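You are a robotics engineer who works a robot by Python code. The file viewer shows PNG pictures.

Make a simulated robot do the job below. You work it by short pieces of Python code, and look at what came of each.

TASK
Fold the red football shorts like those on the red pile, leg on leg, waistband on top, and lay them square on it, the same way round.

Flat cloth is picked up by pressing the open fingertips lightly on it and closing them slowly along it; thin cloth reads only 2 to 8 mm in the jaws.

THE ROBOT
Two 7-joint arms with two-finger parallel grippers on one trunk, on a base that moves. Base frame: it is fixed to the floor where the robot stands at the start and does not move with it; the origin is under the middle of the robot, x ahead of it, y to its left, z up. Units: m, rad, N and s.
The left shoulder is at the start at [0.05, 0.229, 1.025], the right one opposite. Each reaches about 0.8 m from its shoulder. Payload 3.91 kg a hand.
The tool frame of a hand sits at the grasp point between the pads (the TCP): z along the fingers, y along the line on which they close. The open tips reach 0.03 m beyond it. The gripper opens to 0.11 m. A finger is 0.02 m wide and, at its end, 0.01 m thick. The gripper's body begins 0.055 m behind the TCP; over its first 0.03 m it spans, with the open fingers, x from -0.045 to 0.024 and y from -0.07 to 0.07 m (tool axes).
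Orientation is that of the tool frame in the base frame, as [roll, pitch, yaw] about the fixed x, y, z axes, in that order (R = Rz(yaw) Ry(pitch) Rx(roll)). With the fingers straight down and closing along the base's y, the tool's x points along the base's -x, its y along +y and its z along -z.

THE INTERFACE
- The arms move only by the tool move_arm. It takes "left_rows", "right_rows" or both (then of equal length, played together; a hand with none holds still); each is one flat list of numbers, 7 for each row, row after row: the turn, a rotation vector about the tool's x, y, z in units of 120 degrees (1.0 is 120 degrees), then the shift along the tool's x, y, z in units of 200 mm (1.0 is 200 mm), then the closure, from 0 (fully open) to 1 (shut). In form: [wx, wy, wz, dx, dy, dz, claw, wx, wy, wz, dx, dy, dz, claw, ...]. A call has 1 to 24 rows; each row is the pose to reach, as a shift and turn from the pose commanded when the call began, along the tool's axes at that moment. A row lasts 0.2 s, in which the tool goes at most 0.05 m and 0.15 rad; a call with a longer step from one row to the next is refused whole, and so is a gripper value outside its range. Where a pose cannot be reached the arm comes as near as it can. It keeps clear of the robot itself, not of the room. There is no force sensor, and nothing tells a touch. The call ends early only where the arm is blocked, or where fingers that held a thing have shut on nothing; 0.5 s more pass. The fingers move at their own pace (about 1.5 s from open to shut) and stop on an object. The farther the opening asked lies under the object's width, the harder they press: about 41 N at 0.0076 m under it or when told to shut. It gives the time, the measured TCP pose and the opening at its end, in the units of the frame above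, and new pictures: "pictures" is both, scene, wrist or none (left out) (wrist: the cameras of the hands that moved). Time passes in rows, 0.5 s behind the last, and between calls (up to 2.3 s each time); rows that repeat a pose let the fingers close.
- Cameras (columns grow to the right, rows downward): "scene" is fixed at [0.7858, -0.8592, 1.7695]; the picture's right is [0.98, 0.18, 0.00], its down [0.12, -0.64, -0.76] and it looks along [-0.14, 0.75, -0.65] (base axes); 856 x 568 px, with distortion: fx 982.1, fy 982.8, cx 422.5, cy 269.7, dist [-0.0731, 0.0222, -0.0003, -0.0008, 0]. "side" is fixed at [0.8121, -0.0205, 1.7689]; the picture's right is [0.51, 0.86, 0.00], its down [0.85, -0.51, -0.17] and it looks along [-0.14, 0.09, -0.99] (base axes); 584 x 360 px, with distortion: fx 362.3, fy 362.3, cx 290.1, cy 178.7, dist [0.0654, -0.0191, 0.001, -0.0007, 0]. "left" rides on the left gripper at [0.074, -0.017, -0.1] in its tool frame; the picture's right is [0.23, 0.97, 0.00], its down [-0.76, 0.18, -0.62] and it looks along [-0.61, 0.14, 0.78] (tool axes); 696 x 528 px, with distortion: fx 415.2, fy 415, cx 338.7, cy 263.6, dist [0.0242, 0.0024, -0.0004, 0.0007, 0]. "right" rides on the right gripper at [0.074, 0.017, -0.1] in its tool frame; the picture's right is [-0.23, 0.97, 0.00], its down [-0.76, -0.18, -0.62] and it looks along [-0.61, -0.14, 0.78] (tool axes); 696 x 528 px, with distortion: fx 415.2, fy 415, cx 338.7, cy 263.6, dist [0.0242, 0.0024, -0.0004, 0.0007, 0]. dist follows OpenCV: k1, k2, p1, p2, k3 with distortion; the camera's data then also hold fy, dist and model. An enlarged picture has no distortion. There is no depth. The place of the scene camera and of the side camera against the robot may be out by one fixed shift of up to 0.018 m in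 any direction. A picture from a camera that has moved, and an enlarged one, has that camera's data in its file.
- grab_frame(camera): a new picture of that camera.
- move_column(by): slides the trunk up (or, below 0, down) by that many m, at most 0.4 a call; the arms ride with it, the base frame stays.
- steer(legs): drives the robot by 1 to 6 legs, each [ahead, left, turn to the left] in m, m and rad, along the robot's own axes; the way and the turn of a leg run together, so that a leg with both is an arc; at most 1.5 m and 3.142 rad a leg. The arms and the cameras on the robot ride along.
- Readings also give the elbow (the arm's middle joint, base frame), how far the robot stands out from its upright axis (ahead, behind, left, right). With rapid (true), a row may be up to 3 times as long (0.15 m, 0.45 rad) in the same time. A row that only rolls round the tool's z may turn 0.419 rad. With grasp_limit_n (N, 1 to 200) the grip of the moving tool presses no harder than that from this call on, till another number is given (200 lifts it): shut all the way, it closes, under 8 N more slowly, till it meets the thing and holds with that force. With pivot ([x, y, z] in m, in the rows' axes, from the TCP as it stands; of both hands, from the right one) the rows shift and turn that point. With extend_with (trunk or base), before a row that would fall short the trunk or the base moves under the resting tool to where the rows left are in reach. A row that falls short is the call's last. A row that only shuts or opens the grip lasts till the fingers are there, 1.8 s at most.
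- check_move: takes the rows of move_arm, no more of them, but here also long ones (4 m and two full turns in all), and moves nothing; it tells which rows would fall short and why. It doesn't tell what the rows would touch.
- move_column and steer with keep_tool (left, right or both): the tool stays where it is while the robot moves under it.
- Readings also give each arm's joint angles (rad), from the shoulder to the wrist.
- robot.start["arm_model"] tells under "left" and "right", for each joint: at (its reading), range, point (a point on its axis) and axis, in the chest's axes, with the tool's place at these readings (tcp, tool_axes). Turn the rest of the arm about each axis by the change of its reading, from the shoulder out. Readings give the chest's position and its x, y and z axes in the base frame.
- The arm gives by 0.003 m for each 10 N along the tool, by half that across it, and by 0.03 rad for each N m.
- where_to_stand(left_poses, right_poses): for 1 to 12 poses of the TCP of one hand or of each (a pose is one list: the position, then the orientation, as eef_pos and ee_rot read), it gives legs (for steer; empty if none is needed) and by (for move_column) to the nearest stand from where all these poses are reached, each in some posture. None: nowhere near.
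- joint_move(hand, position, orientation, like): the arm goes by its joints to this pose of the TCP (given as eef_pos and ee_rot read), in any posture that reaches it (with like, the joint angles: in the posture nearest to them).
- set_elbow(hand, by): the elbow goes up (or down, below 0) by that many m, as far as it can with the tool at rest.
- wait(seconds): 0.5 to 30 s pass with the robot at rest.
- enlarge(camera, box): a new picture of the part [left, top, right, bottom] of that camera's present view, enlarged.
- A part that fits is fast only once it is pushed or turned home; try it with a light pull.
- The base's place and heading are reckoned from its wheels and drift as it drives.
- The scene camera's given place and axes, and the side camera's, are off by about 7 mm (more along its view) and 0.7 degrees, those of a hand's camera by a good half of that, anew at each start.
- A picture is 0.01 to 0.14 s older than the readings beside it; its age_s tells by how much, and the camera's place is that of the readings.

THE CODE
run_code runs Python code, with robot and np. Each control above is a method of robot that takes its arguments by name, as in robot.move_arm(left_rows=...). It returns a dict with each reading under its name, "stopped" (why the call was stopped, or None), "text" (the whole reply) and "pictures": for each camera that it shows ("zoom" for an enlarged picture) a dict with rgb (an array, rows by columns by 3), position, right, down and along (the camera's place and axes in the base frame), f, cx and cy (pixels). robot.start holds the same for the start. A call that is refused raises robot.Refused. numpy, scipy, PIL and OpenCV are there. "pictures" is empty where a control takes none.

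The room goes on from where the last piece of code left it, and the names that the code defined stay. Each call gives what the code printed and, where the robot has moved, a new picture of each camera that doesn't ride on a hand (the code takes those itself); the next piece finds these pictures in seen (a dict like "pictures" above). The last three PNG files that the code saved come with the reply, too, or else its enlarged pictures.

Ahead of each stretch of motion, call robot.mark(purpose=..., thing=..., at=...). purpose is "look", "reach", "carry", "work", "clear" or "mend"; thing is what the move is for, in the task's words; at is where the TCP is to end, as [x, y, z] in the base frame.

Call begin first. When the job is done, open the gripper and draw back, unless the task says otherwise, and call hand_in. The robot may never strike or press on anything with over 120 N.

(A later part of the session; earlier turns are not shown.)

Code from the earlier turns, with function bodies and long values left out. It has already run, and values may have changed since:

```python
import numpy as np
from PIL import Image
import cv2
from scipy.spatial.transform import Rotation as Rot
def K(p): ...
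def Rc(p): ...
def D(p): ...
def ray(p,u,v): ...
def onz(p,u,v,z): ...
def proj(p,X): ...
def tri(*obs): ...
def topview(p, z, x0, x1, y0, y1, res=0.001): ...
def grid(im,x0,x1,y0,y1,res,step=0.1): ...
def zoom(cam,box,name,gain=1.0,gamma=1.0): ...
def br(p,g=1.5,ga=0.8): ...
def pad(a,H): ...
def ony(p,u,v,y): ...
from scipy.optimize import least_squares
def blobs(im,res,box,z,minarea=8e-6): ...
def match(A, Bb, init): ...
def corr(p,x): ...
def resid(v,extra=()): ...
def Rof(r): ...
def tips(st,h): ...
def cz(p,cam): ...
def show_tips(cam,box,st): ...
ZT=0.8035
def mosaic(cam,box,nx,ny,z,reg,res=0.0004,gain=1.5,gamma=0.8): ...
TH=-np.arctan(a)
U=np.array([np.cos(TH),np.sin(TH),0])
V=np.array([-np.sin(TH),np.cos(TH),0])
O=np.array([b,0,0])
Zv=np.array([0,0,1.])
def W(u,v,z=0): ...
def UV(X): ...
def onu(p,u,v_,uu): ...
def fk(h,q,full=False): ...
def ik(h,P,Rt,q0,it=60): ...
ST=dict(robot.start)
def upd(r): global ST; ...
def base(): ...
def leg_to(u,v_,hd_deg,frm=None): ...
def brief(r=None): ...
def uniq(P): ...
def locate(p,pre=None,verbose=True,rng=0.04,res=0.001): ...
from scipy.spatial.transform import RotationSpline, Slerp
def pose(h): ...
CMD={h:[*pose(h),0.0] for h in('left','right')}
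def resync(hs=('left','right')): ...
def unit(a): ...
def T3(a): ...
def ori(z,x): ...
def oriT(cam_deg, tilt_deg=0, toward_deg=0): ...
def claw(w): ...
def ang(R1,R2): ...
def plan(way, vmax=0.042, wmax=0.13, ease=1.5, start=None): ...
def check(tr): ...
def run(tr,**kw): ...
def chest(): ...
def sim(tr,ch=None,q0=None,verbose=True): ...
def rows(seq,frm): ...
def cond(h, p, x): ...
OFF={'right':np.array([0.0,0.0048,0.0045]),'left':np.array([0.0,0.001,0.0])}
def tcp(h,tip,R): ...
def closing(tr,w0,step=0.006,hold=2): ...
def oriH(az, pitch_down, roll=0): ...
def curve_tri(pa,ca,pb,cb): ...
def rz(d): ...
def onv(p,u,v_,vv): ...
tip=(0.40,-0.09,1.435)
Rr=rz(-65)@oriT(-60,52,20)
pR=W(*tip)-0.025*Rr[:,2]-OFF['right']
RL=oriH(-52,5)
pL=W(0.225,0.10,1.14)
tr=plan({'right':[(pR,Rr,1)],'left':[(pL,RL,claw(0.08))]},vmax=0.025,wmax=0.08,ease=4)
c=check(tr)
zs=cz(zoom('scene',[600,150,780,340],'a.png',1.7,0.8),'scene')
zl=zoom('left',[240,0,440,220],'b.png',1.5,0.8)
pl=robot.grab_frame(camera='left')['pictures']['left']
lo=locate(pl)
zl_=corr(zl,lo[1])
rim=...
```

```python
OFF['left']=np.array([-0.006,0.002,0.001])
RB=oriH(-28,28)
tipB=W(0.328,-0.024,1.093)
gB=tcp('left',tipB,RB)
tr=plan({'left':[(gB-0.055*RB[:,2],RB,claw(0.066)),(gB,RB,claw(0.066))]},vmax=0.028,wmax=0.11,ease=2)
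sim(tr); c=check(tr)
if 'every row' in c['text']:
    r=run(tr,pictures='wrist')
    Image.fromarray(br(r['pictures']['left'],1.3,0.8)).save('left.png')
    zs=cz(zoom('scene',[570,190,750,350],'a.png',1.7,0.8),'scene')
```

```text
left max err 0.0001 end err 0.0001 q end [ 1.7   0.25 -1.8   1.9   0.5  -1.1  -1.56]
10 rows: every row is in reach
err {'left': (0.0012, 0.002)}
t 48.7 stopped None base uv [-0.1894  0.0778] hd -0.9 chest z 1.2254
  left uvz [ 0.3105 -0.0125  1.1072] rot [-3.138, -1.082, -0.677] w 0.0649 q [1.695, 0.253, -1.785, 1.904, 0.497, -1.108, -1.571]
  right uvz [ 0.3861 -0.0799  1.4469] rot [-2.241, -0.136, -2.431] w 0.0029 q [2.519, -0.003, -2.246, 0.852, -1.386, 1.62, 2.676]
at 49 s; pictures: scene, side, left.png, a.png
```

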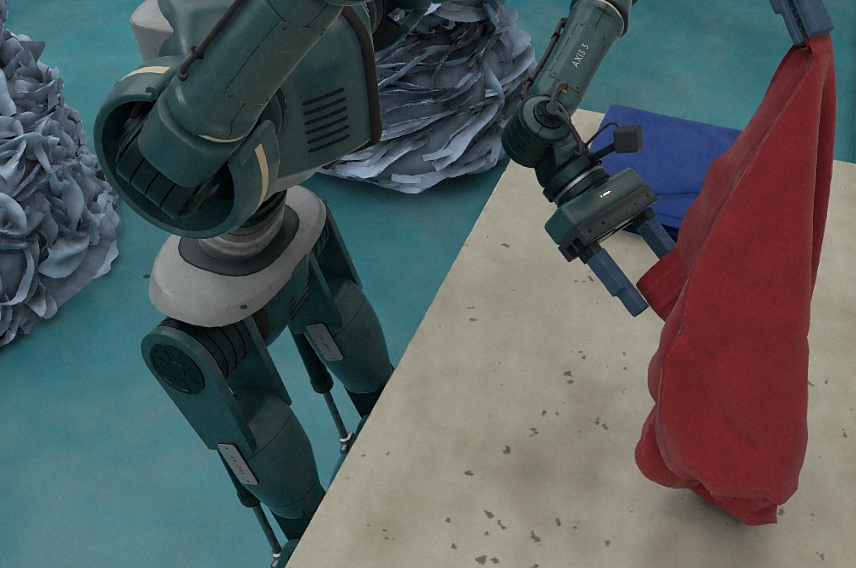

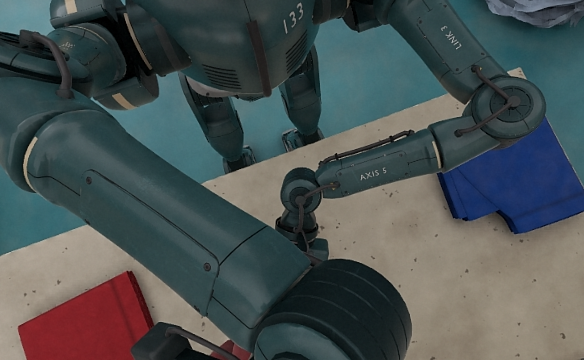

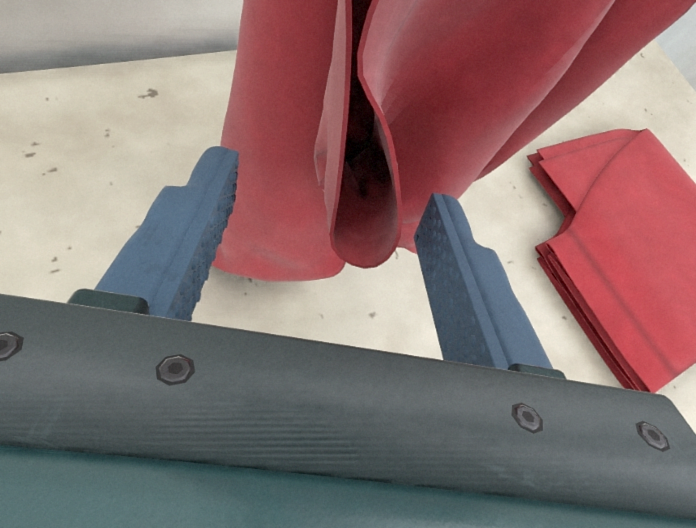

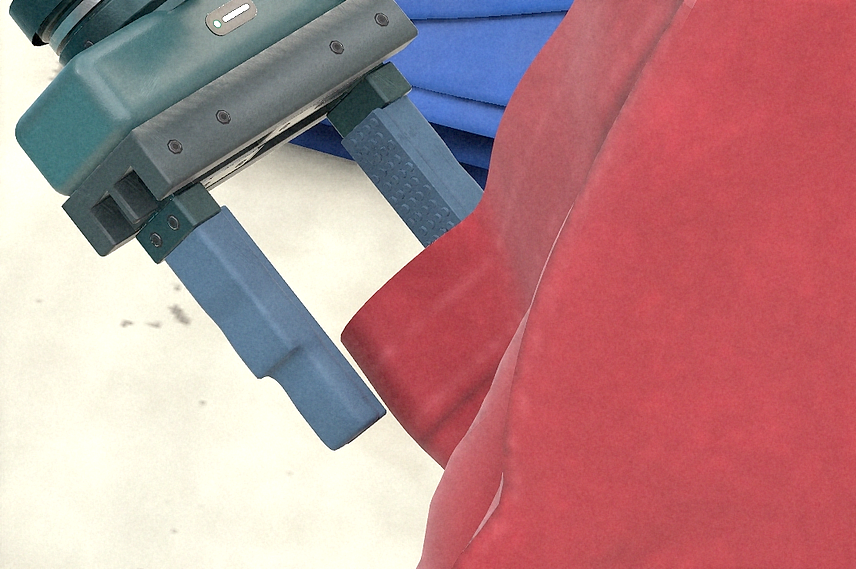

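```python
p_,R_,_=CMD['left']
r=run({'left':[(p_,R_,1.0)]})
def tipof(h,src=None):
    p,R=(src or CMD[h])[:2]; return p+OFF[h]+0.03*R[:,2]
a0=tipof('right'); b0=tipof('left'); L0=np.linalg.norm(b0-a0); print('span',L0)
vc=0.10
a1=W(0.53,vc-0.176,1.345)
RR1=oriT(-90,55,0); RL1=oriT(-90,55,0)
d0=unit(b0-a0); axs=np.cross(d0,V); an=np.arcsin(np.linalg.norm(axs)) if d0@V>0 else np.pi-np.arcsin(np.linalg.norm(axs)); axs=unit(axs)
way={'right':[],'left':[]}
for s in np.linspace(0,1,6)[1:]:
    a=a0+(a1-a0)*np.array([s,s,s*s]); b=a+Rot.from_rotvec(axs*an*s).apply(d0)*(L0+(0.352-L0)*s-0.012*np.sin(np.pi*s))
    Ra=Slerp([0,1],Rot.from_matrix([CMD['right'][1],RR1]))(s).as_matrix(); Rb=Slerp([0,1],Rot.from_matrix([CMD['left'][1],RL1]))(s).as_matrix()
    way['right'].append((tcp('right',a,Ra),Ra,1)); way['left'].append((tcp('left',b,Rb),Rb,1))
tr=plan(way,vmax=0.032,ease=3); sim(tr); c=check(tr)
if 'every row' in c['text'] and ST['left_grip_width']>0.001:
    robot.mark(purpose='work',thing='red football shorts: spread them by both waistband corners',at=[float(x) for x in tr['left'][-1][0]])
    r=run(tr,pictures='wrist')
    for h in('left','right'): Image.fromarray(br(r['pictures'][h],1.3,0.8)).save(h+'.png')
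```

```text
err {'left': (0.0008, 0.003)}
t 50.1 stopped None base uv [-0.1894  0.0778] hd -0.9 chest z 1.2254
  left uvz [ 0.3108 -0.0124  1.1069] rot [-3.136, -1.082, -0.677] w 0.0029 q [1.695, 0.253, -1.787, 1.902, 0.497, -1.108, -1.571]
  right uvz [ 0.3861 -0.0798  1.4468] rot [-2.241, -0.136, -2.431] w 0.0029 q [2.519, -0.003, -2.246, 0.852, -1.386, 1.62, 2.676]
span 0.35382535868132514
right max err 0.0001 end err 0.0000 q end [ 2.27  0.28 -2.11  0.99 -1.44  0.92  2.29]
left max err 0.1098 end err 0.1098 q end [ 2.49  0.37 -2.54  1.51  1.04 -0.55 -2.97]
18 rows: left hand would fall short: row 12, 13, 14, 15, 16, 17, 18 (row 12: joint 7 at its end (1 is at the shoulder); short by 0.024 m and 0.07 rad; another posture of the arm reaches the last pose; with extend_with the robot looks for a place from which the rows are in reach)
at 50 s; pictures: scene, side
```

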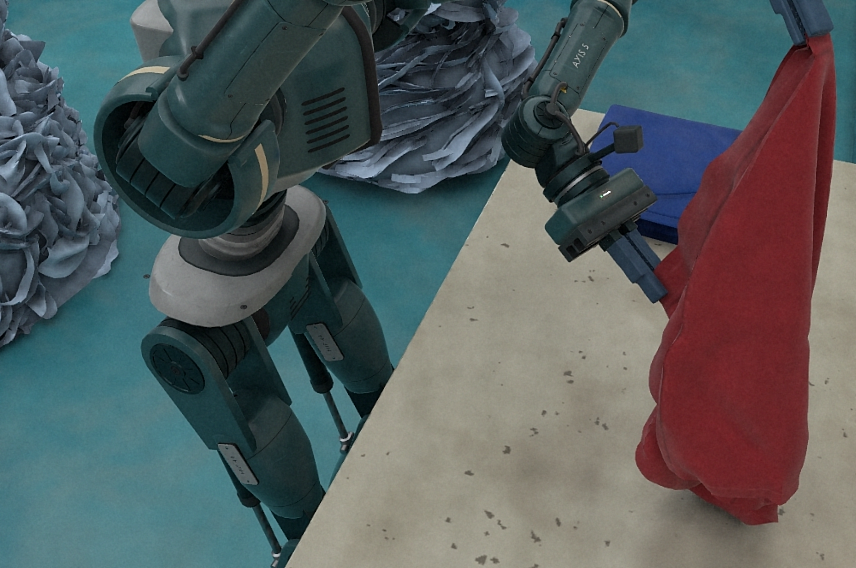

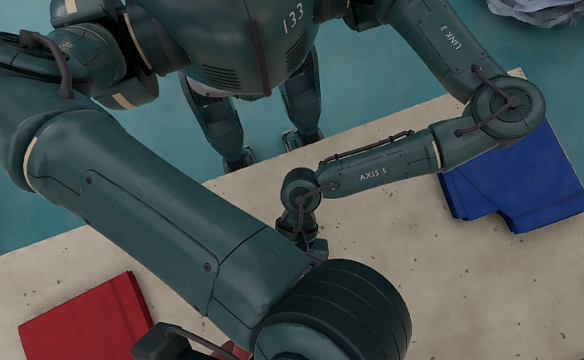

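```python
c_,Rch=chest()
def ikw(h,p,R,q0): return ik(h,Rch.T@(p-c_),Rch.T@R,q0)
def fkw(h,q):
    p,R=fk(h,q); return c_+Rch@p,Rch@R
b1=a1+V*0.352
qL0=np.array(ST['left_joint angles']); qL1,e=ikw('left',tcp('left',b1,RL1),RL1,[2.27,0.28,-2.11,0.99,-1.3,0.92,-0.85]); print(qL1,e)
p00,R00=fkw('left',qL0); dp=CMD['left'][0]-p00
way={'right':[],'left':[]}
for s in np.linspace(0,1,11)[1:]:
    w=np.array([s,s,s,s,s**1.5,s,s**1.5])
    q=qL0+(qL1-qL0)*w; p,R=fkw('left',q); p=p+dp*(1-s); b=tipof('left',(p,R))
    a=a0+(a1-a0)*np.array([s,s,s*s]); d=np.linalg.norm(b-a)
    if d>0.353: a=b+(a-b)/d*0.353
    Ra=Slerp([0,1],Rot.from_matrix([CMD['right'][1],RR1]))(s).as_matrix()
    print(round(s,1),UV(a),UV(b),round(d,3))
    way['right'].append((tcp('right',a,Ra),Ra,1)); way['left'].append((p,R,1))
tr=plan(way,vmax=0.035,ease=3); qs=sim(tr); c=check(tr)
```

```text
[ 2.3004  0.3715 -2.1712  1.0044 -1.3822  0.887  -0.9289] 6.159235823334669e-05
0.1 [ 0.4155 -0.0911  1.4311] [ 0.3593 -0.0364  1.1237] 0.317
0.2 [ 0.4282 -0.0894  1.4284] [ 0.3869 -0.0454  1.1637] 0.272
0.3 [ 0.441  -0.0878  1.4241] [ 0.4071 -0.0495  1.2045] 0.225
0.4 [ 0.4537 -0.0861  1.418 ] [ 0.4204 -0.0477  1.2391] 0.186
0.5 [ 0.4664 -0.0844  1.4102] [ 0.4306 -0.0377  1.2628] 0.159
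0.6 [ 0.4791 -0.0827  1.4006] [ 0.4433 -0.0156  1.275 ] 0.147
0.7 [ 0.4918 -0.081   1.3893] [0.4628 0.0239 1.28  ] 0.154
0.8 [ 0.5046 -0.0794  1.3763] [0.489  0.0854 1.2866] 0.188
0.9 [ 0.5173 -0.0777  1.3615] [0.5155 0.1707 1.3054] 0.255
1.0 [ 0.53  -0.076  1.345] [0.53  0.276 1.345] 0.352
right max err 0.0002 end err 0.0000 q end [ 2.27  0.28 -2.11  0.99 -1.44  0.92  2.29]
left max err 0.0001 end err 0.0001 q end [ 2.43  0.25 -2.54  1.   -1.    0.72 -1.02]
21 rows: every row is in reach
at 51 s; pictures: scene, side
```

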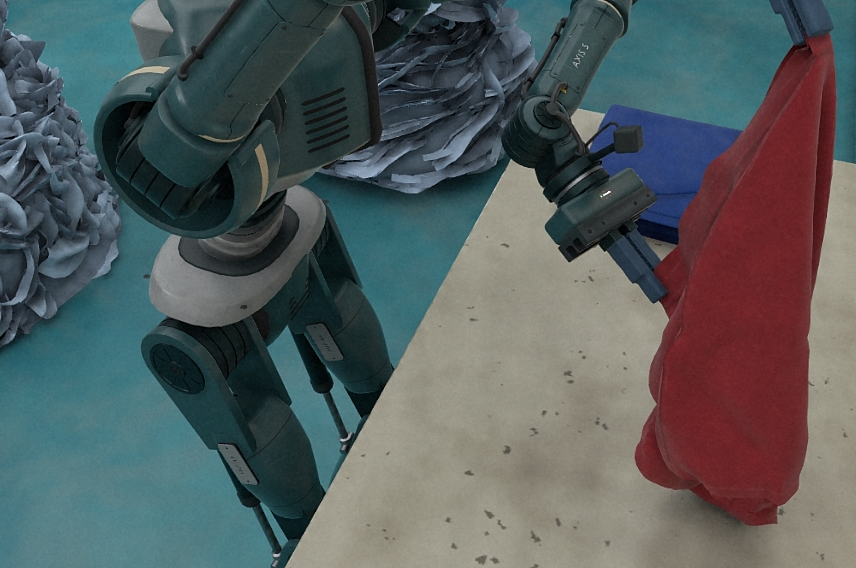

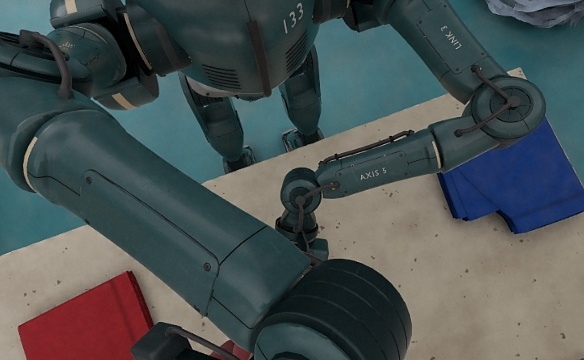

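```python
way={'right':[],'left':[]}
for s in np.linspace(0,1,11)[1:]:
    a=a0+(a1-a0)*np.array([s,s,s*s]); b=a+Rot.from_rotvec(axs*an*s).apply(d0)*(L0+(0.352-L0)*s-0.02*np.sin(np.pi*s))
    w=np.array([s,s,s,s,s**1.3,s,s**1.3]); qn=qL0+(qL1-qL0)*w
    def f(x):
        p,R=fkw('left',np.r_[x,qn[4:]]); return np.r_[(tipof('left',(p+dp*(1-s),R))-b)*1000,(x-qn[:4])*np.array([1,1,5,1])]
    x=least_squares(f,qn[:4]).x; p,R=fkw('left',np.r_[x,qn[4:]]); p=p+dp*(1-s)
    Ra=Slerp([0,1],Rot.from_matrix([CMD['right'][1],RR1]))(s).as_matrix()
    print(round(s,1),UV(b),x.round(2),'z',np.array([R[:,2]@U,R[:,2]@V,R[2,2]]).round(2),'x',np.array([R[:,0]@U,R[:,0]@V,R[2,0]]).round(2))
    way['right'].append((tcp('right',a,Ra),Ra,1)); way['left'].append((p,R,1))
tr=plan(way,vmax=0.035,ease=3); qs=sim(tr); c=check(tr)
```

```text
0.1 [0.3448 0.0225 1.1104] [ 1.73  0.46 -1.83  1.98] z [ 0.77 -0.49 -0.4 ] x [ 0.37 -0.17  0.91]
0.2 [0.3626 0.0655 1.1311] [ 1.76  0.63 -1.87  2.01] z [ 0.77 -0.56 -0.31] x [ 0.3  -0.11  0.95]
0.3 [0.3813 0.1049 1.1539] [ 1.79  0.76 -1.91  1.98] z [ 0.76 -0.61 -0.22] x [ 0.2  -0.1   0.97]
0.4 [0.4008 0.1406 1.1784] [ 1.84  0.85 -1.95  1.91] z [ 0.74 -0.65 -0.16] x [ 0.09 -0.14  0.99]
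0.5 [0.4209 0.1729 1.2039] [ 1.91  0.89 -1.99  1.8 ] z [ 0.72 -0.68 -0.14] x [-0.03 -0.24  0.97]
0.6 [0.4415 0.2018 1.2303] [ 2.01  0.89 -2.03  1.67] z [ 0.7  -0.69 -0.19] x [-0.14 -0.39  0.91]
0.7 [0.4628 0.2271 1.2576] [ 2.11  0.84 -2.06  1.52] z [ 0.7  -0.65 -0.29] x [-0.21 -0.58  0.78]
0.8 [0.4846 0.2485 1.286 ] [ 2.21  0.74 -2.1   1.37] z [ 0.73 -0.53 -0.43] x [-0.22 -0.78  0.58]
0.9 [0.5071 0.2651 1.3152] [ 2.28  0.58 -2.14  1.2 ] z [ 0.78 -0.31 -0.55] x [-0.16 -0.94  0.31]
1.0 [0.53  0.276 1.345] [ 2.3   0.37 -2.17  1.  ] z [ 0.82  0.   -0.57] x [ 0. -1. -0.]
right max err 0.0002 end err 0.0000 q end [ 2.27  0.28 -2.11  0.99 -1.44  0.92  2.29]
left max err 0.0001 end err 0.0001 q end [ 2.43  0.25 -2.54  1.   -1.    0.72 -1.02]
21 rows: every row is in reach
at 51 s; pictures: scene, side
```

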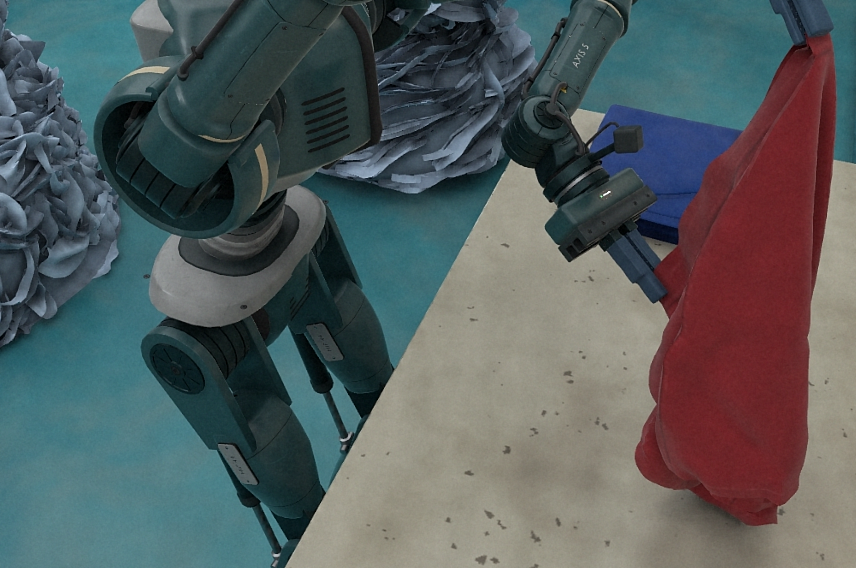

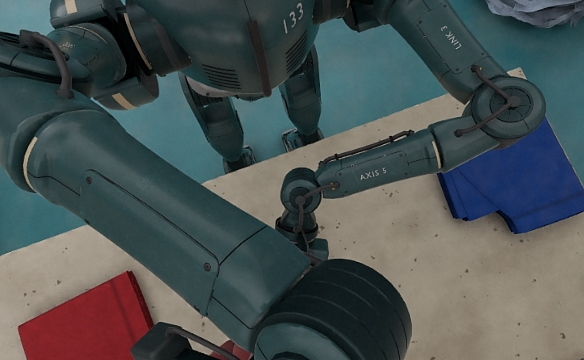

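```python
robot.mark(purpose='work',thing='red football shorts: spread them by both waistband corners',at=[float(x) for x in tr['left'][-1][0]])
r=run(tr,pictures='wrist')
for h in('left','right'): Image.fromarray(br(r['pictures'][h],1.3,0.8)).save(h+'.png')
```

```text
err {'right': (0.0023, 0.006), 'left': (0.001, 0.005)}
t 55.5 stopped None base uv [-0.1894  0.0778] hd -0.9 chest z 1.2252
  left uvz [0.5112 0.2748 1.362 ] rot [-2.185, 0.0, -1.753] w 0.0029 q [2.429, 0.248, -2.534, 1.0, -0.995, 0.728, -1.021]
  right uvz [ 0.5046 -0.0795  1.3587] rot [-2.176, 0.0, -1.757] w 0.0029 q [2.246, 0.297, -2.044, 0.998, -1.506, 0.949, 2.313]
at 56 s; pictures: scene, side, left.png, right.png
```

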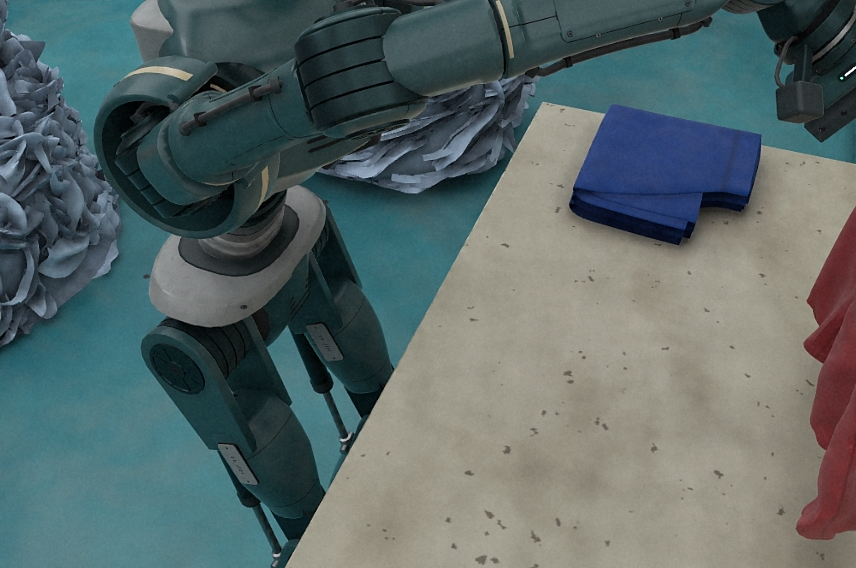

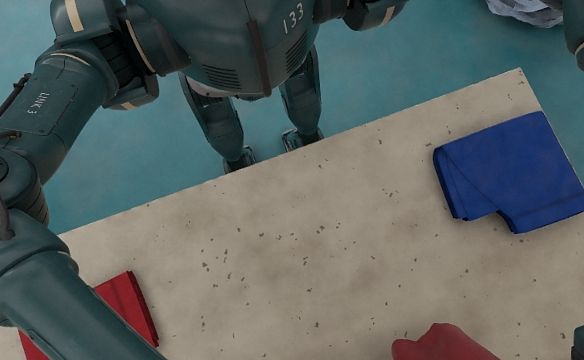

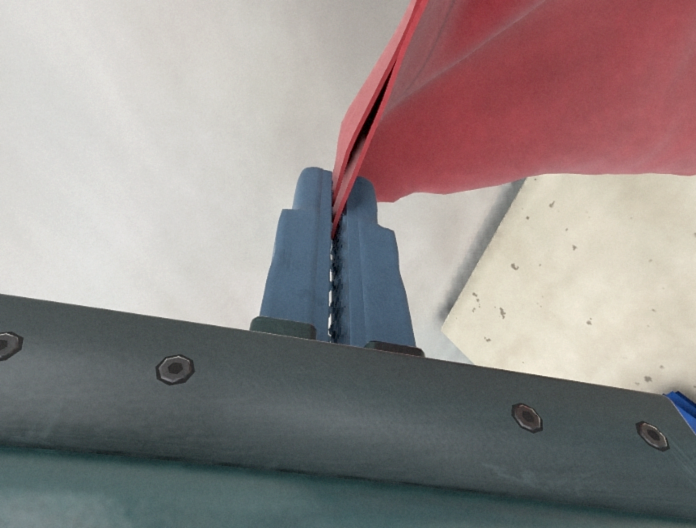

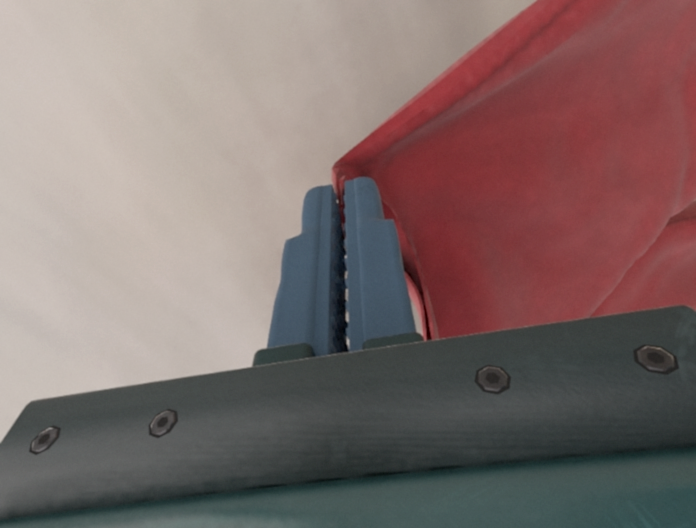

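```python
a=zoom('scene',[700,150,856,568],'a.png',1.7,0.8)
ims=[br(robot.grab_frame(camera=c)['pictures'][c],1.5,0.8) for c in('left','right')]
Image.fromarray(np.hstack(ims)).save('b.png')
a=zoom('side',[300,240,584,360],'c.png',1.4,0.8)
```

```text
at 59 s; pictures: a.png, b.png, c.png
```

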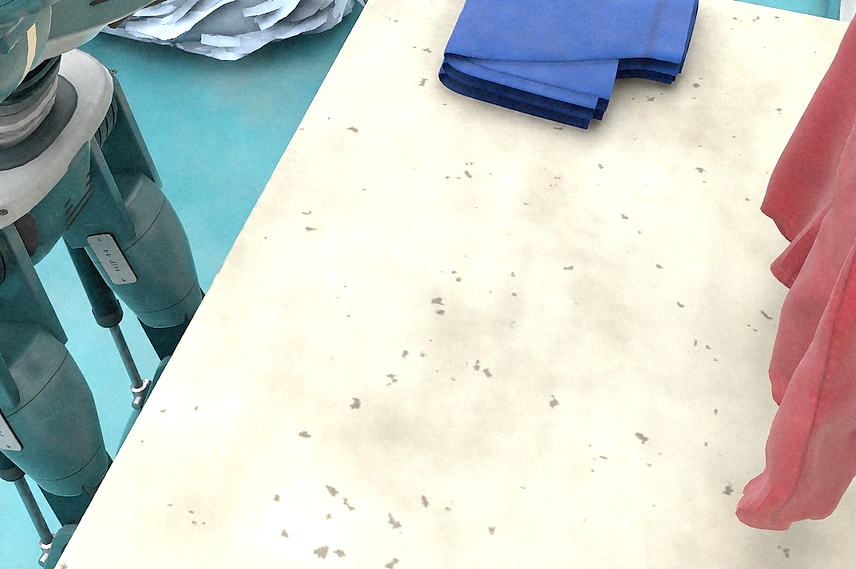

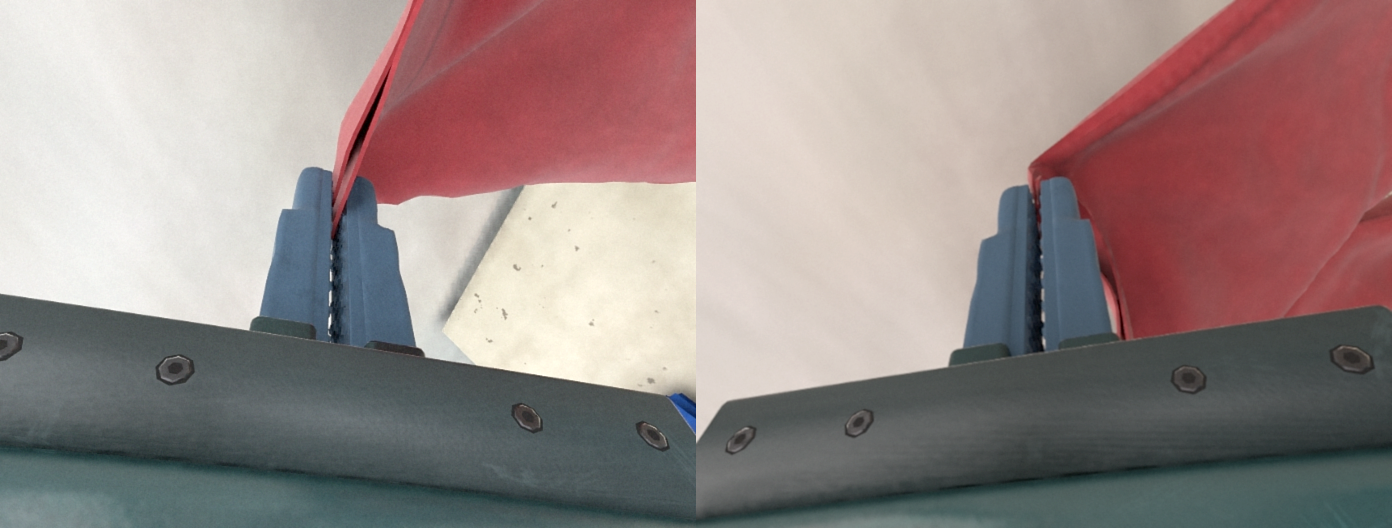

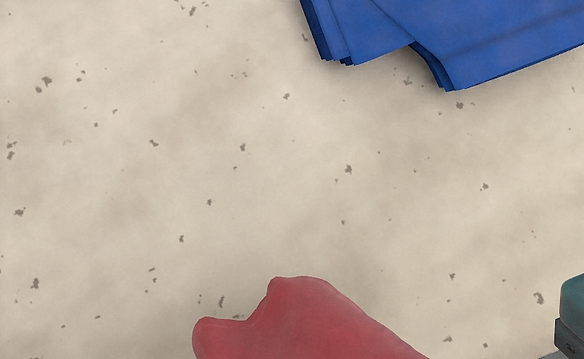

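```python
vc=0.09
pts=[(0.565,0.48,56,0),(0.50,0.405,54,0),(0.35,0.30,48,5),(0.24,0.20,42,12),(0.155,0.10,36,20),(0.09,0.028,30,25)]
way={'right':[],'left':[]}
for u,h,t,sp in pts:
    for hd,sg in(('right',-1),('left',1)):
        R=oriT(-90,t,-sg*sp)
        way[hd].append((tcp(hd,W(u,vc+sg*0.177,ZT+h),R),R,1))
tr=plan(way,vmax=0.04,ease=2.5); qs=sim(tr); c=check(tr)
if 'every row' in c['text']:
    robot.mark(purpose='work',thing='red football shorts: lay them flat on the table',at=[float(x) for x in tr['left'][-1][0]])
    r=run(tr,pictures='wrist')
    Image.fromarray(np.hstack([br(r['pictures'][h],1.3,0.8) for h in('left','right')])).save('a.png')
```

```text
right max err 0.0230 end err 0.0230 q end [ 0.43  1.12 -1.3   2.43 -2.83  1.11  2.97]
left max err 0.0046 end err 0.0042 q end [-0.56  0.48 -0.15  2.44 -2.83  1.25 -1.1 ]
21 rows: right hand would fall short: row 19, 20, 21 (row 19: joint 4, 5, 7 at its end (1 is at the shoulder); short by 0.038 m and 0.035 rad; another posture of the arm reaches the last pose; with extend_with the robot looks for a place from which the rows are in reach)
at 60 s; pictures: scene, side
```

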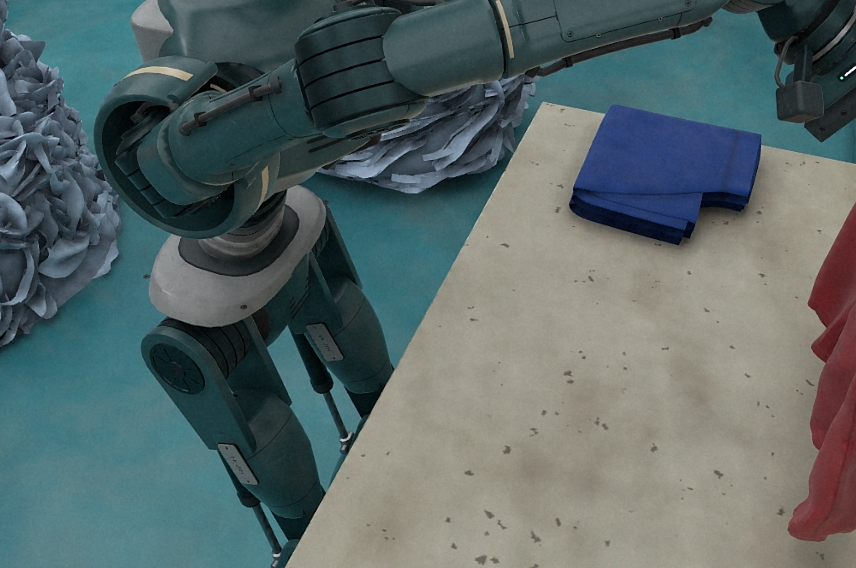

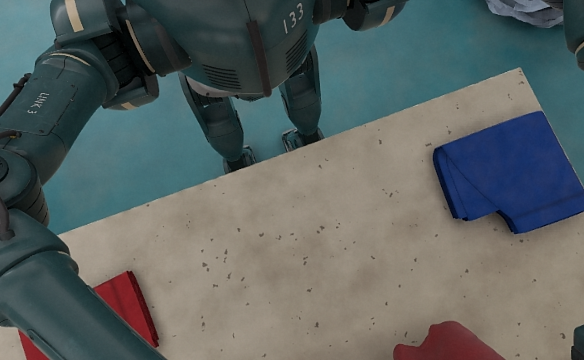

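```python
def layway(tend,az_r,spl,uend=0.09):
    pts=[(0.565,0.48,56,0),(0.50,0.405,52,0),(0.35,0.30,40,0.2),(0.24,0.20,28,0.5),(0.155,0.10,tend+5,0.8),(uend,0.022,tend,1)]
    way={'right':[],'left':[]}
    for u,h,t,s in pts:
        for hd,sg in(('right',-1),('left',1)):
            R=oriT(-90+(s*(az_r+90) if hd=='right' else 0),t,-sg*spl*s)
            way[hd].append((tcp(hd,W(u,vc+sg*0.177,ZT+h),R),R,1))
    return way
for a in [(20,-80,0),(15,-80,20),(10,-85,0),(20,-70,20)]:
    print(a); tr=plan(layway(*a),vmax=0.04,ease=2.5); qs=sim(tr); c=check(tr)
```

```text
(20, -80, 0)
right max err 0.0001 end err 0.0001 q end [ 0.76  0.91 -1.66  2.39 -2.79  1.46  2.97]
left max err 0.0002 end err 0.0000 q end [ 1.57  0.7  -2.54  2.41 -2.75  1.16  0.58]
21 rows: every row is in reach
(15, -80, 20)
right max err 0.0001 end err 0.0000 q end [ 0.96  0.97 -1.78  2.37 -2.6   1.26  2.97]
left max err 0.0002 end err 0.0000 q end [ 1.63  0.81 -2.54  2.38 -2.64  0.95  0.43]
21 rows: every row is in reach
(10, -85, 0)
right max err 0.0001 end err 0.0001 q end [ 0.84  0.9  -1.61  2.32 -2.49  1.44  2.97]
left max err 0.0002 end err 0.0001 q end [ 1.68  0.69 -2.54  2.35 -2.44  0.97  0.41]
21 rows: every row is in reach
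(20, -70, 20)
right max err 0.0001 end err 0.0001 q end [ 1.13  0.96 -2.04  2.39 -2.75  1.17  2.97]
left max err 0.0002 end err 0.0001 q end [ 1.57  0.86 -2.54  2.41 -2.81  1.    0.48]
21 rows: every row is in reach
at 60 s; pictures: scene, side
```

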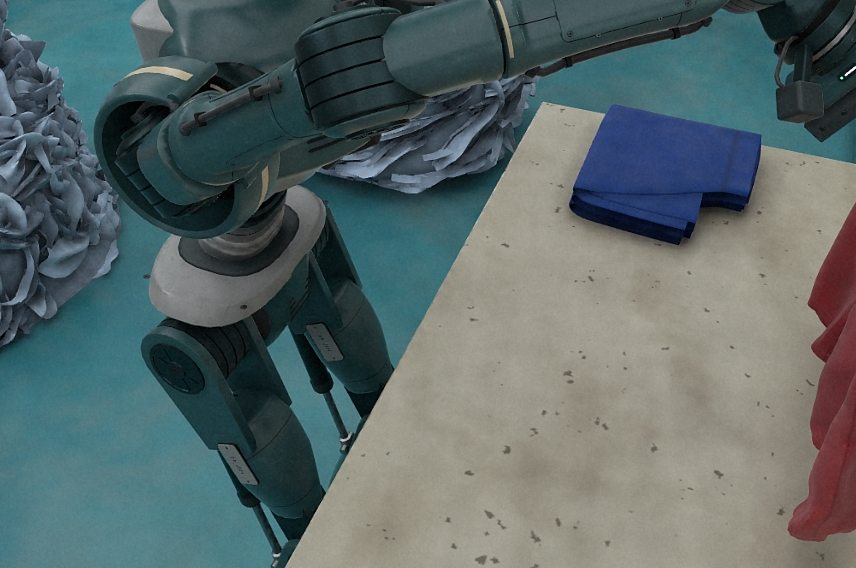

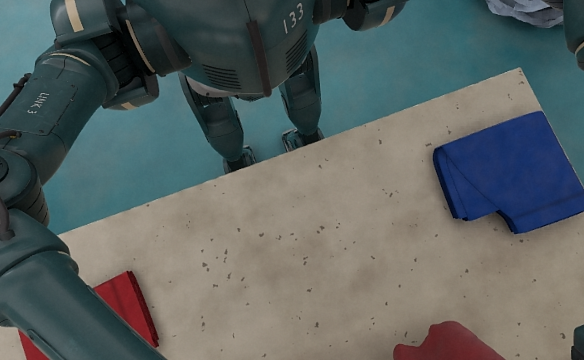

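```python
tr=plan(layway(15,-72,15),vmax=0.04,ease=2.5); c=check(tr)
if 'every row' in c['text']:
    robot.mark(purpose='work',thing='red football shorts: lay them flat on the table',at=[float(x) for x in tr['left'][-1][0]])
    r=run(tr,pictures='wrist')
    Image.fromarray(np.hstack([br(r['pictures'][h],1.3,0.8) for h in('left','right')])).save('a.png')
```

```text
21 rows: every row is in reach
err {'right': (0.0015, 0.01), 'left': (0.0014, 0.008)}
t 64.8 stopped None base uv [-0.1894  0.0778] hd -0.9 chest z 1.2259
  left uvz [0.088  0.2683 0.8547] rot [-2.88, -0.066, -1.765] w 0.0029 q [1.311, 0.984, -2.175, 2.391, -2.615, 1.133, 0.175]
  right uvz [ 0.0825 -0.0943  0.8511] rot [-2.874, -0.021, -1.442] w 0.0029 q [1.028, 0.944, -1.871, 2.372, -2.616, 1.276, 2.89]
at 65 s; pictures: scene, side, a.png
```

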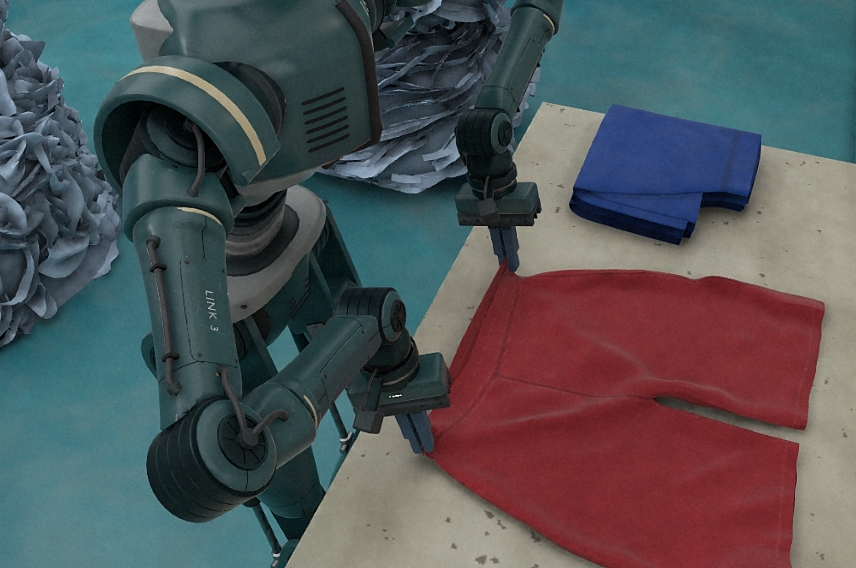

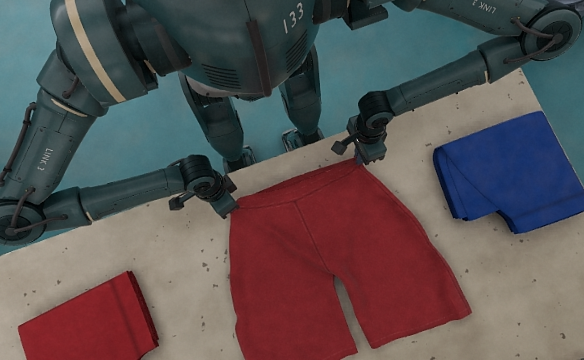

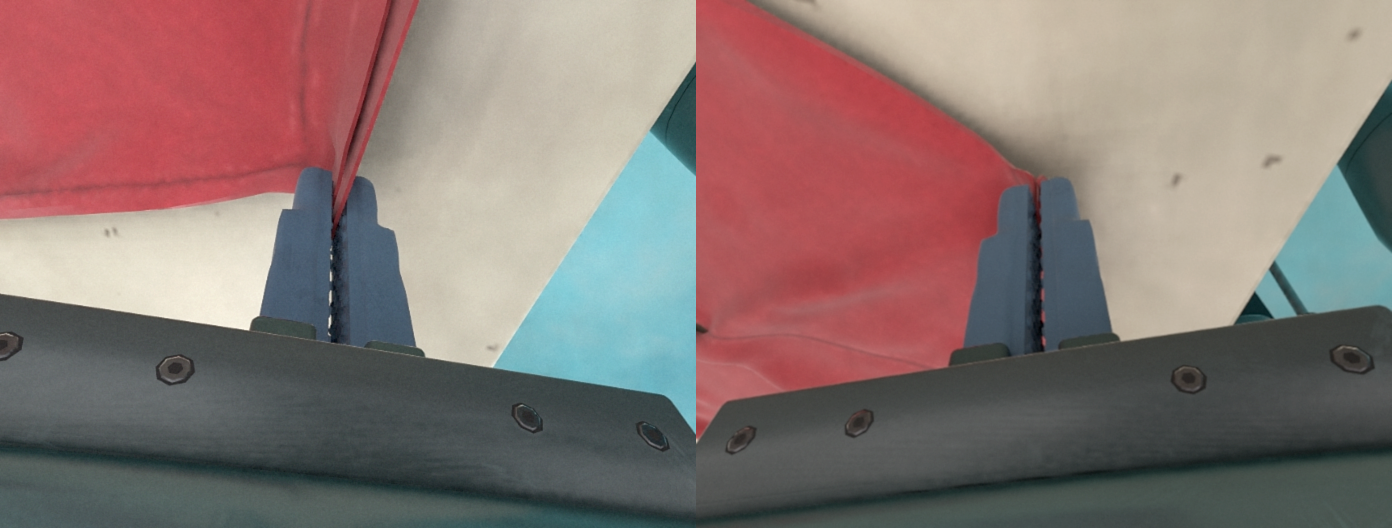

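```python
def topT(p,z,reg,res):
    u0,u1,v0,v1=reg; us=np.arange(u1,u0,-res); vs=np.arange(v1,v0,-res); Ug,Vg=np.meshgrid(us,vs,indexing='ij')
    X=O+Ug.ravel()[:,None]*U+Vg.ravel()[:,None]*V+Zv*z
    Y=(X-np.array(p['position']))@Rc(p); x=Y[:,0]/Y[:,2];y=Y[:,1]/Y[:,2];r2=x*x+y*y;k=D(p); rad=1+k[0]*r2+k[1]*r2*r2
    xd=x*rad+2*k[2]*x*y+k[3]*(r2+2*x*x); yd=y*rad+k[2]*(r2+2*y*y)+2*k[3]*x*y
    uu=xd*p['f']+p['cx'];vv=yd*p.get('fy',p['f'])+p['cy']; uu[(Y[:,2]<0.01)|(r2>2)]=-10
    H,Wd=p['rgb'].shape[:2]; m=((uu>1)&(uu<Wd-2)&(vv>1)&(vv<H-2)).reshape(Ug.shape)
    return cv2.remap(p['rgb'],uu.reshape(Ug.shape).astype(np.float32),vv.reshape(Ug.shape).astype(np.float32),cv2.INTER_CUBIC),m
def gridT(im,reg,res,step=0.1):
    im=im.copy(); u0,u1,v0,v1=reg; ov=im.copy()
    for x in np.arange(np.ceil(u0/step)*step,u1,step):
        r=int(round((u1-x)/res)); cv2.line(ov,(0,r),(im.shape[1],r),(255,255,0),1); cv2.putText(im,'%.2f'%x,(2,r-2),0,0.45,(0,0,255),1); cv2.putText(ov,'%.2f'%x,(2,r-2),0,0.45,(0,0,255),1)
    for y in np.arange(np.ceil(v0/step)*step,v1,step):
        c=int(round((v1-y)/res)); cv2.line(ov,(c,0),(c,im.shape[0]),(255,255,0),1); cv2.putText(im,'%.2f'%y,(c+2,12),0,0.45,(0,0,255),1); cv2.putText(ov,'%.2f'%y,(c+2,12),0,0.45,(0,0,255),1)
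    return cv2.addWeighted(im,0.6,ov,0.4,0)
def mosT(cam,box,nx,ny,z,reg,res=0.001,gain=1.4,gamma=0.8,x=None):
    l,t,r_,b=box; w=(r_-l)/nx; h=(b-t)/ny; acc=0;ms=0
    Wd,H=(584,360) if cam=='side' else ((856,568) if cam=='scene' else (696,528))
    for i in range(nx):
        for j in range(ny):
            p=zoom(cam,[max(0,l+i*w-3),max(0,t+j*h-3),min(Wd,l+(i+1)*w+3),min(H,t+(j+1)*h+3)],None)
            p=cz(p,cam) if x is None else corr(p,x)
            im,m=topT(p,z,reg,res); acc=acc+im*m[...,None].astype(float); ms=ms+m[...,None]
    return (np.clip(acc/np.maximum(ms,1e-6)/255*gain,0,1)**gamma*255).astype(np.uint8)
reg=(-0.05,0.65,-0.35,0.55)
Image.fromarray(gridT(mosT('side',[190,120,510,360],2,2,ZT+0.006,reg,0.0008),reg,0.0008)).save('a.png')
Image.fromarray(gridT(mosT('scene',[390,230,856,568],2,1,ZT+0.006,reg,0.0008),reg,0.0008)).save('b.png')
```

```text
at 65 s; pictures: a.png, b.png
```

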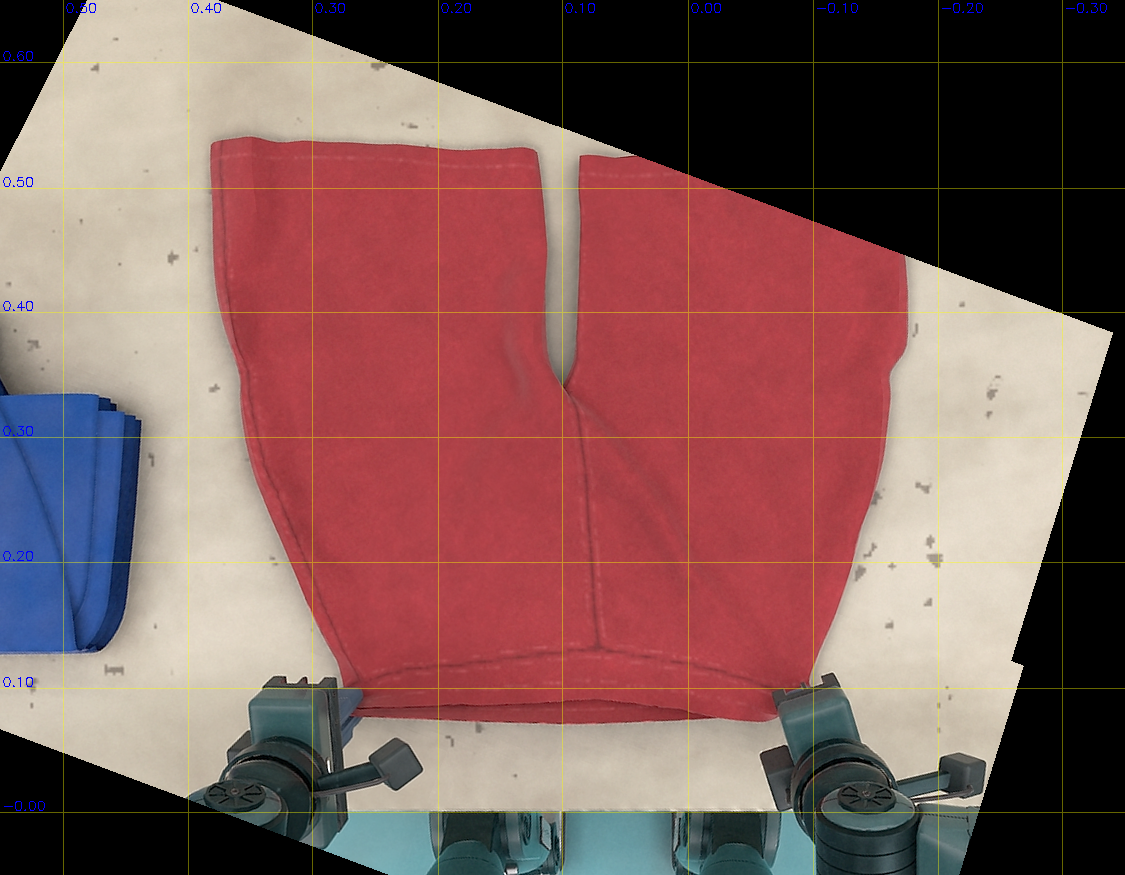

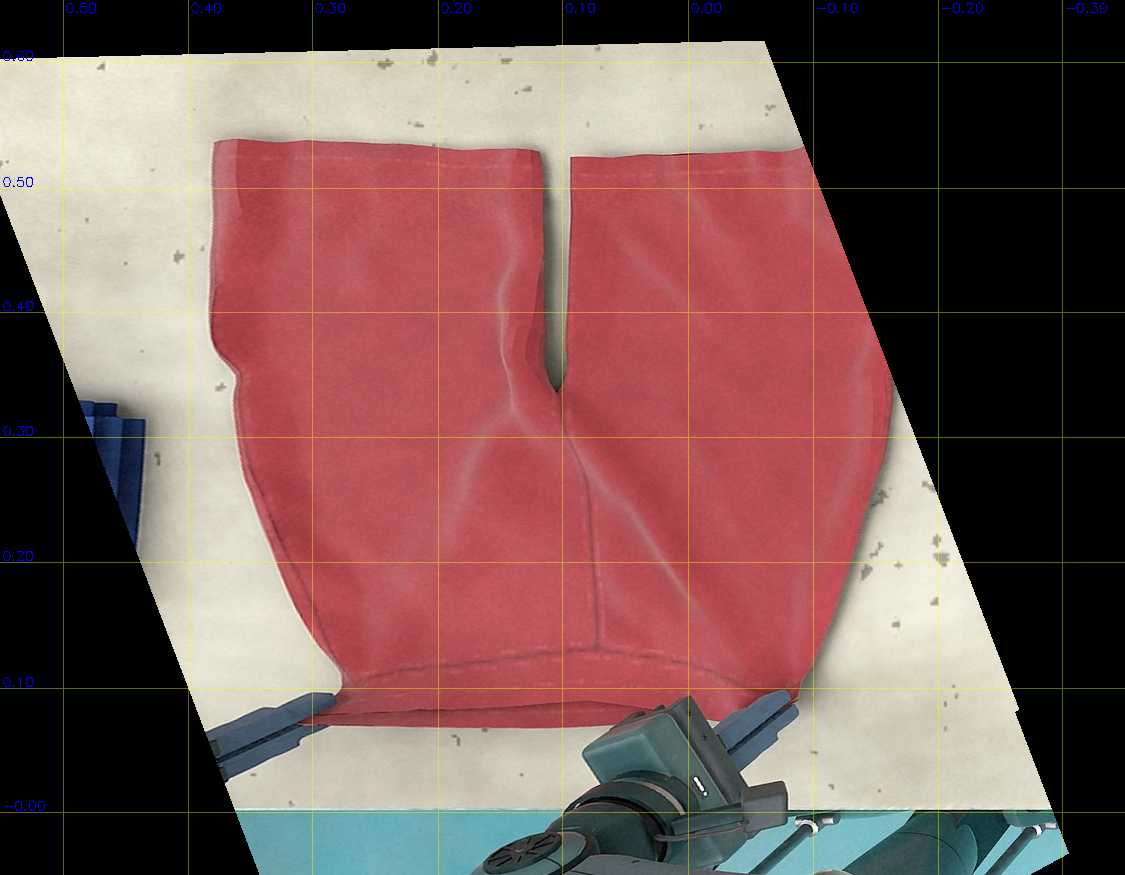

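```python
def stand(u,v_,hd,z):
    th=TH+np.radians(hd); return W(u,v_,z),Rot.from_rotvec([0,0,th]).as_matrix()
def carryback(p,R,ch_new):
    # pose to hold now so that it becomes (p,R) at the new stand
    c0,R0=chest(); c1,R1=ch_new; Mx=R0@R1.T; return c0+Mx@(p-c1),Mx@R
S1=stand(-0.2,-0.11,25,1.11)
Rn=oriT(0,0,0); Rf=oriT(0,8,0)
pn=tcp('left',W(0.10,-0.075,ZT+0.085),Rn); pf=tcp('right',W(0.505,-0.155,ZT+0.10),Rf)
way={}
for h,(p,R) in {'left':(pn,Rn),'right':(pf,Rf)}.items():
    p0,R0,_=CMD[h]
    way[h]=[(p0+Zv*0.002-U*0.002,R0,claw(0.035)),(p0+Zv*0.055-U*0.004,R0,claw(0.045)),(*carryback(p,R,S1),claw(0.055))]
    print(h,UV(way[h][-1][0]))
tr=plan(way,vmax=0.042,ease=2); qs=sim(tr); c=check(tr)
for h in tr: print(h,[round(0.11*(1-x[2]),3) for x in tr[h][:7]],[round(x[0][2],3) for x in tr[h][:7]])
```

```text
left [ 0.098  -0.0248  1.0334]
right [ 0.4181 -0.2716  1.0445]
left max err 0.0235 end err 0.0001 q end [ 1.19 -0.1  -1.29  1.81 -1.88  1.95  1.36]
right max err 0.0136 end err 0.0000 q end [ 1.4   0.66 -1.2   1.03 -1.92  1.63  0.75]
21 rows: left hand would fall short: row 7, 8, 9, 10, 11, 12, 13 (row 7: joint 4 at its end (1 is at the shoulder); short by 0.019 m and 0.07 rad; another posture of the arm reaches the last pose; with extend_with the robot looks for a place from which the rows are in reach)
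right hand would fall short: row 7, 8, 9 (row 7: joint 4 at its end (1 is at the shoulder); short by 0.01 m and 0.017 rad; another posture of the arm reaches the last pose; with extend_with the robot looks for a place from which the rows are in reach)
left [np.float64(0.003), np.float64(0.01), np.float64(0.02), np.float64(0.03), np.float64(0.038), np.float64(0.044), np.float64(0.046)] [np.float64(0.853), np.float64(0.854), np.float64(0.854), np.float64(0.855), np.float64(0.865), np.float64(0.902), np.float64(0.92)]
right [np.float64(0.003), np.float64(0.01), np.float64(0.02), np.float64(0.03), np.float64(0.038), np.float64(0.044), np.float64(0.046)] [np.float64(0.85), np.float64(0.85), np.float64(0.851), np.float64(0.851), np.float64(0.862), np.float64(0.899), np.float64(0.918)]
at 65 s; pictures: scene, side
```

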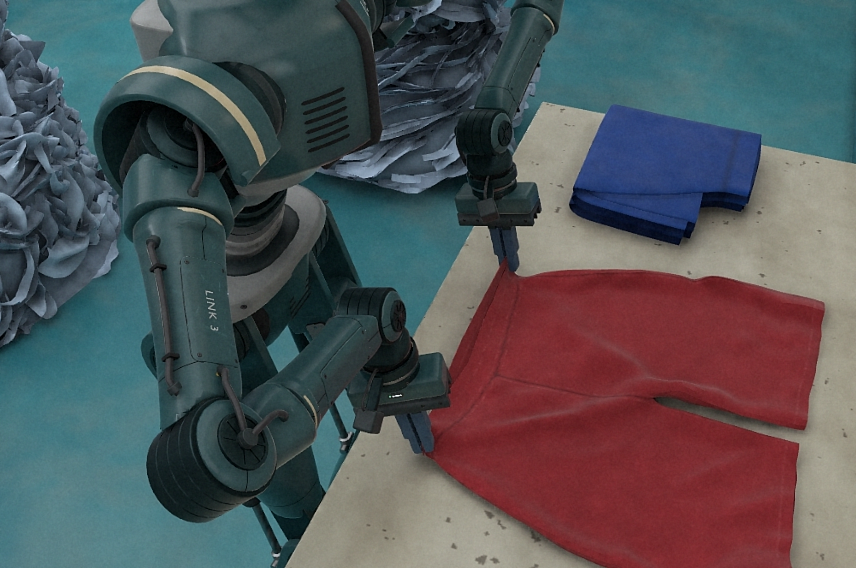

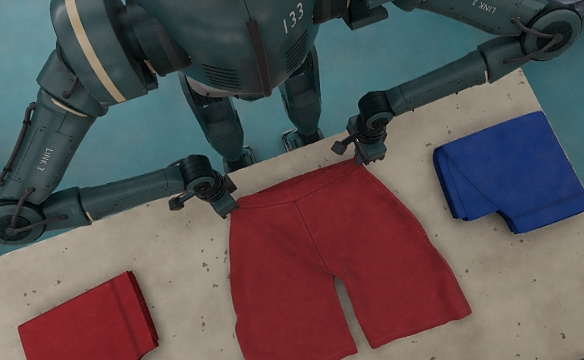

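```python
way={}
for h,(p,R) in {'left':(pn,Rn),'right':(pf,Rf)}.items():
    p0,R0,_=CMD[h]; Rup=oriT(-80 if h=='left' else -65,2,0)
    way[h]=[(p0+Zv*0.002-U*0.002,R0,claw(0.04)),(p0+Zv*0.055+U*0.004,Rup,claw(0.05)),(*carryback(p,R,S1),claw(0.055))]
tr=plan(way,vmax=0.042,ease=2); qs=sim(tr); c=check(tr)
if 'every row' in c['text']:
    robot.mark(purpose='clear',thing='waistband of the red football shorts',at=[float(x) for x in tr['left'][-1][0]])
    r=run(tr)
    Image.fromarray(gridT(mosT('side',[190,120,510,360],2,2,ZT+0.006,reg,0.0008),reg,0.0008)).save('a.png')
```

```text
left max err 0.0002 end err 0.0002 q end [ 1.64 -0.05 -1.63  1.82 -1.52  1.49  1.42]
right max err 0.0000 end err 0.0000 q end [ 1.6   0.69 -1.6   1.03 -1.64  1.47  0.78]
22 rows: every row is in reach
err {'left': (0.0008, 0.004), 'right': (0.0023, 0.002)}
t 75.0 stopped None base uv [-0.1894  0.0778] hd -0.9 chest z 1.2241
  left uvz [ 0.0973 -0.0248  1.0337] rot [-3.142, -0.002, -0.637] w 0.0556 q [1.642, -0.047, -1.625, 1.819, -1.517, 1.496, 1.422]
  right uvz [ 0.417  -0.2718  1.0465] rot [3.14, -0.14, -0.632] w 0.0556 q [1.576, 0.695, -1.541, 1.038, -1.682, 1.503, 0.778]
at 75 s; pictures: scene, side, a.png
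```

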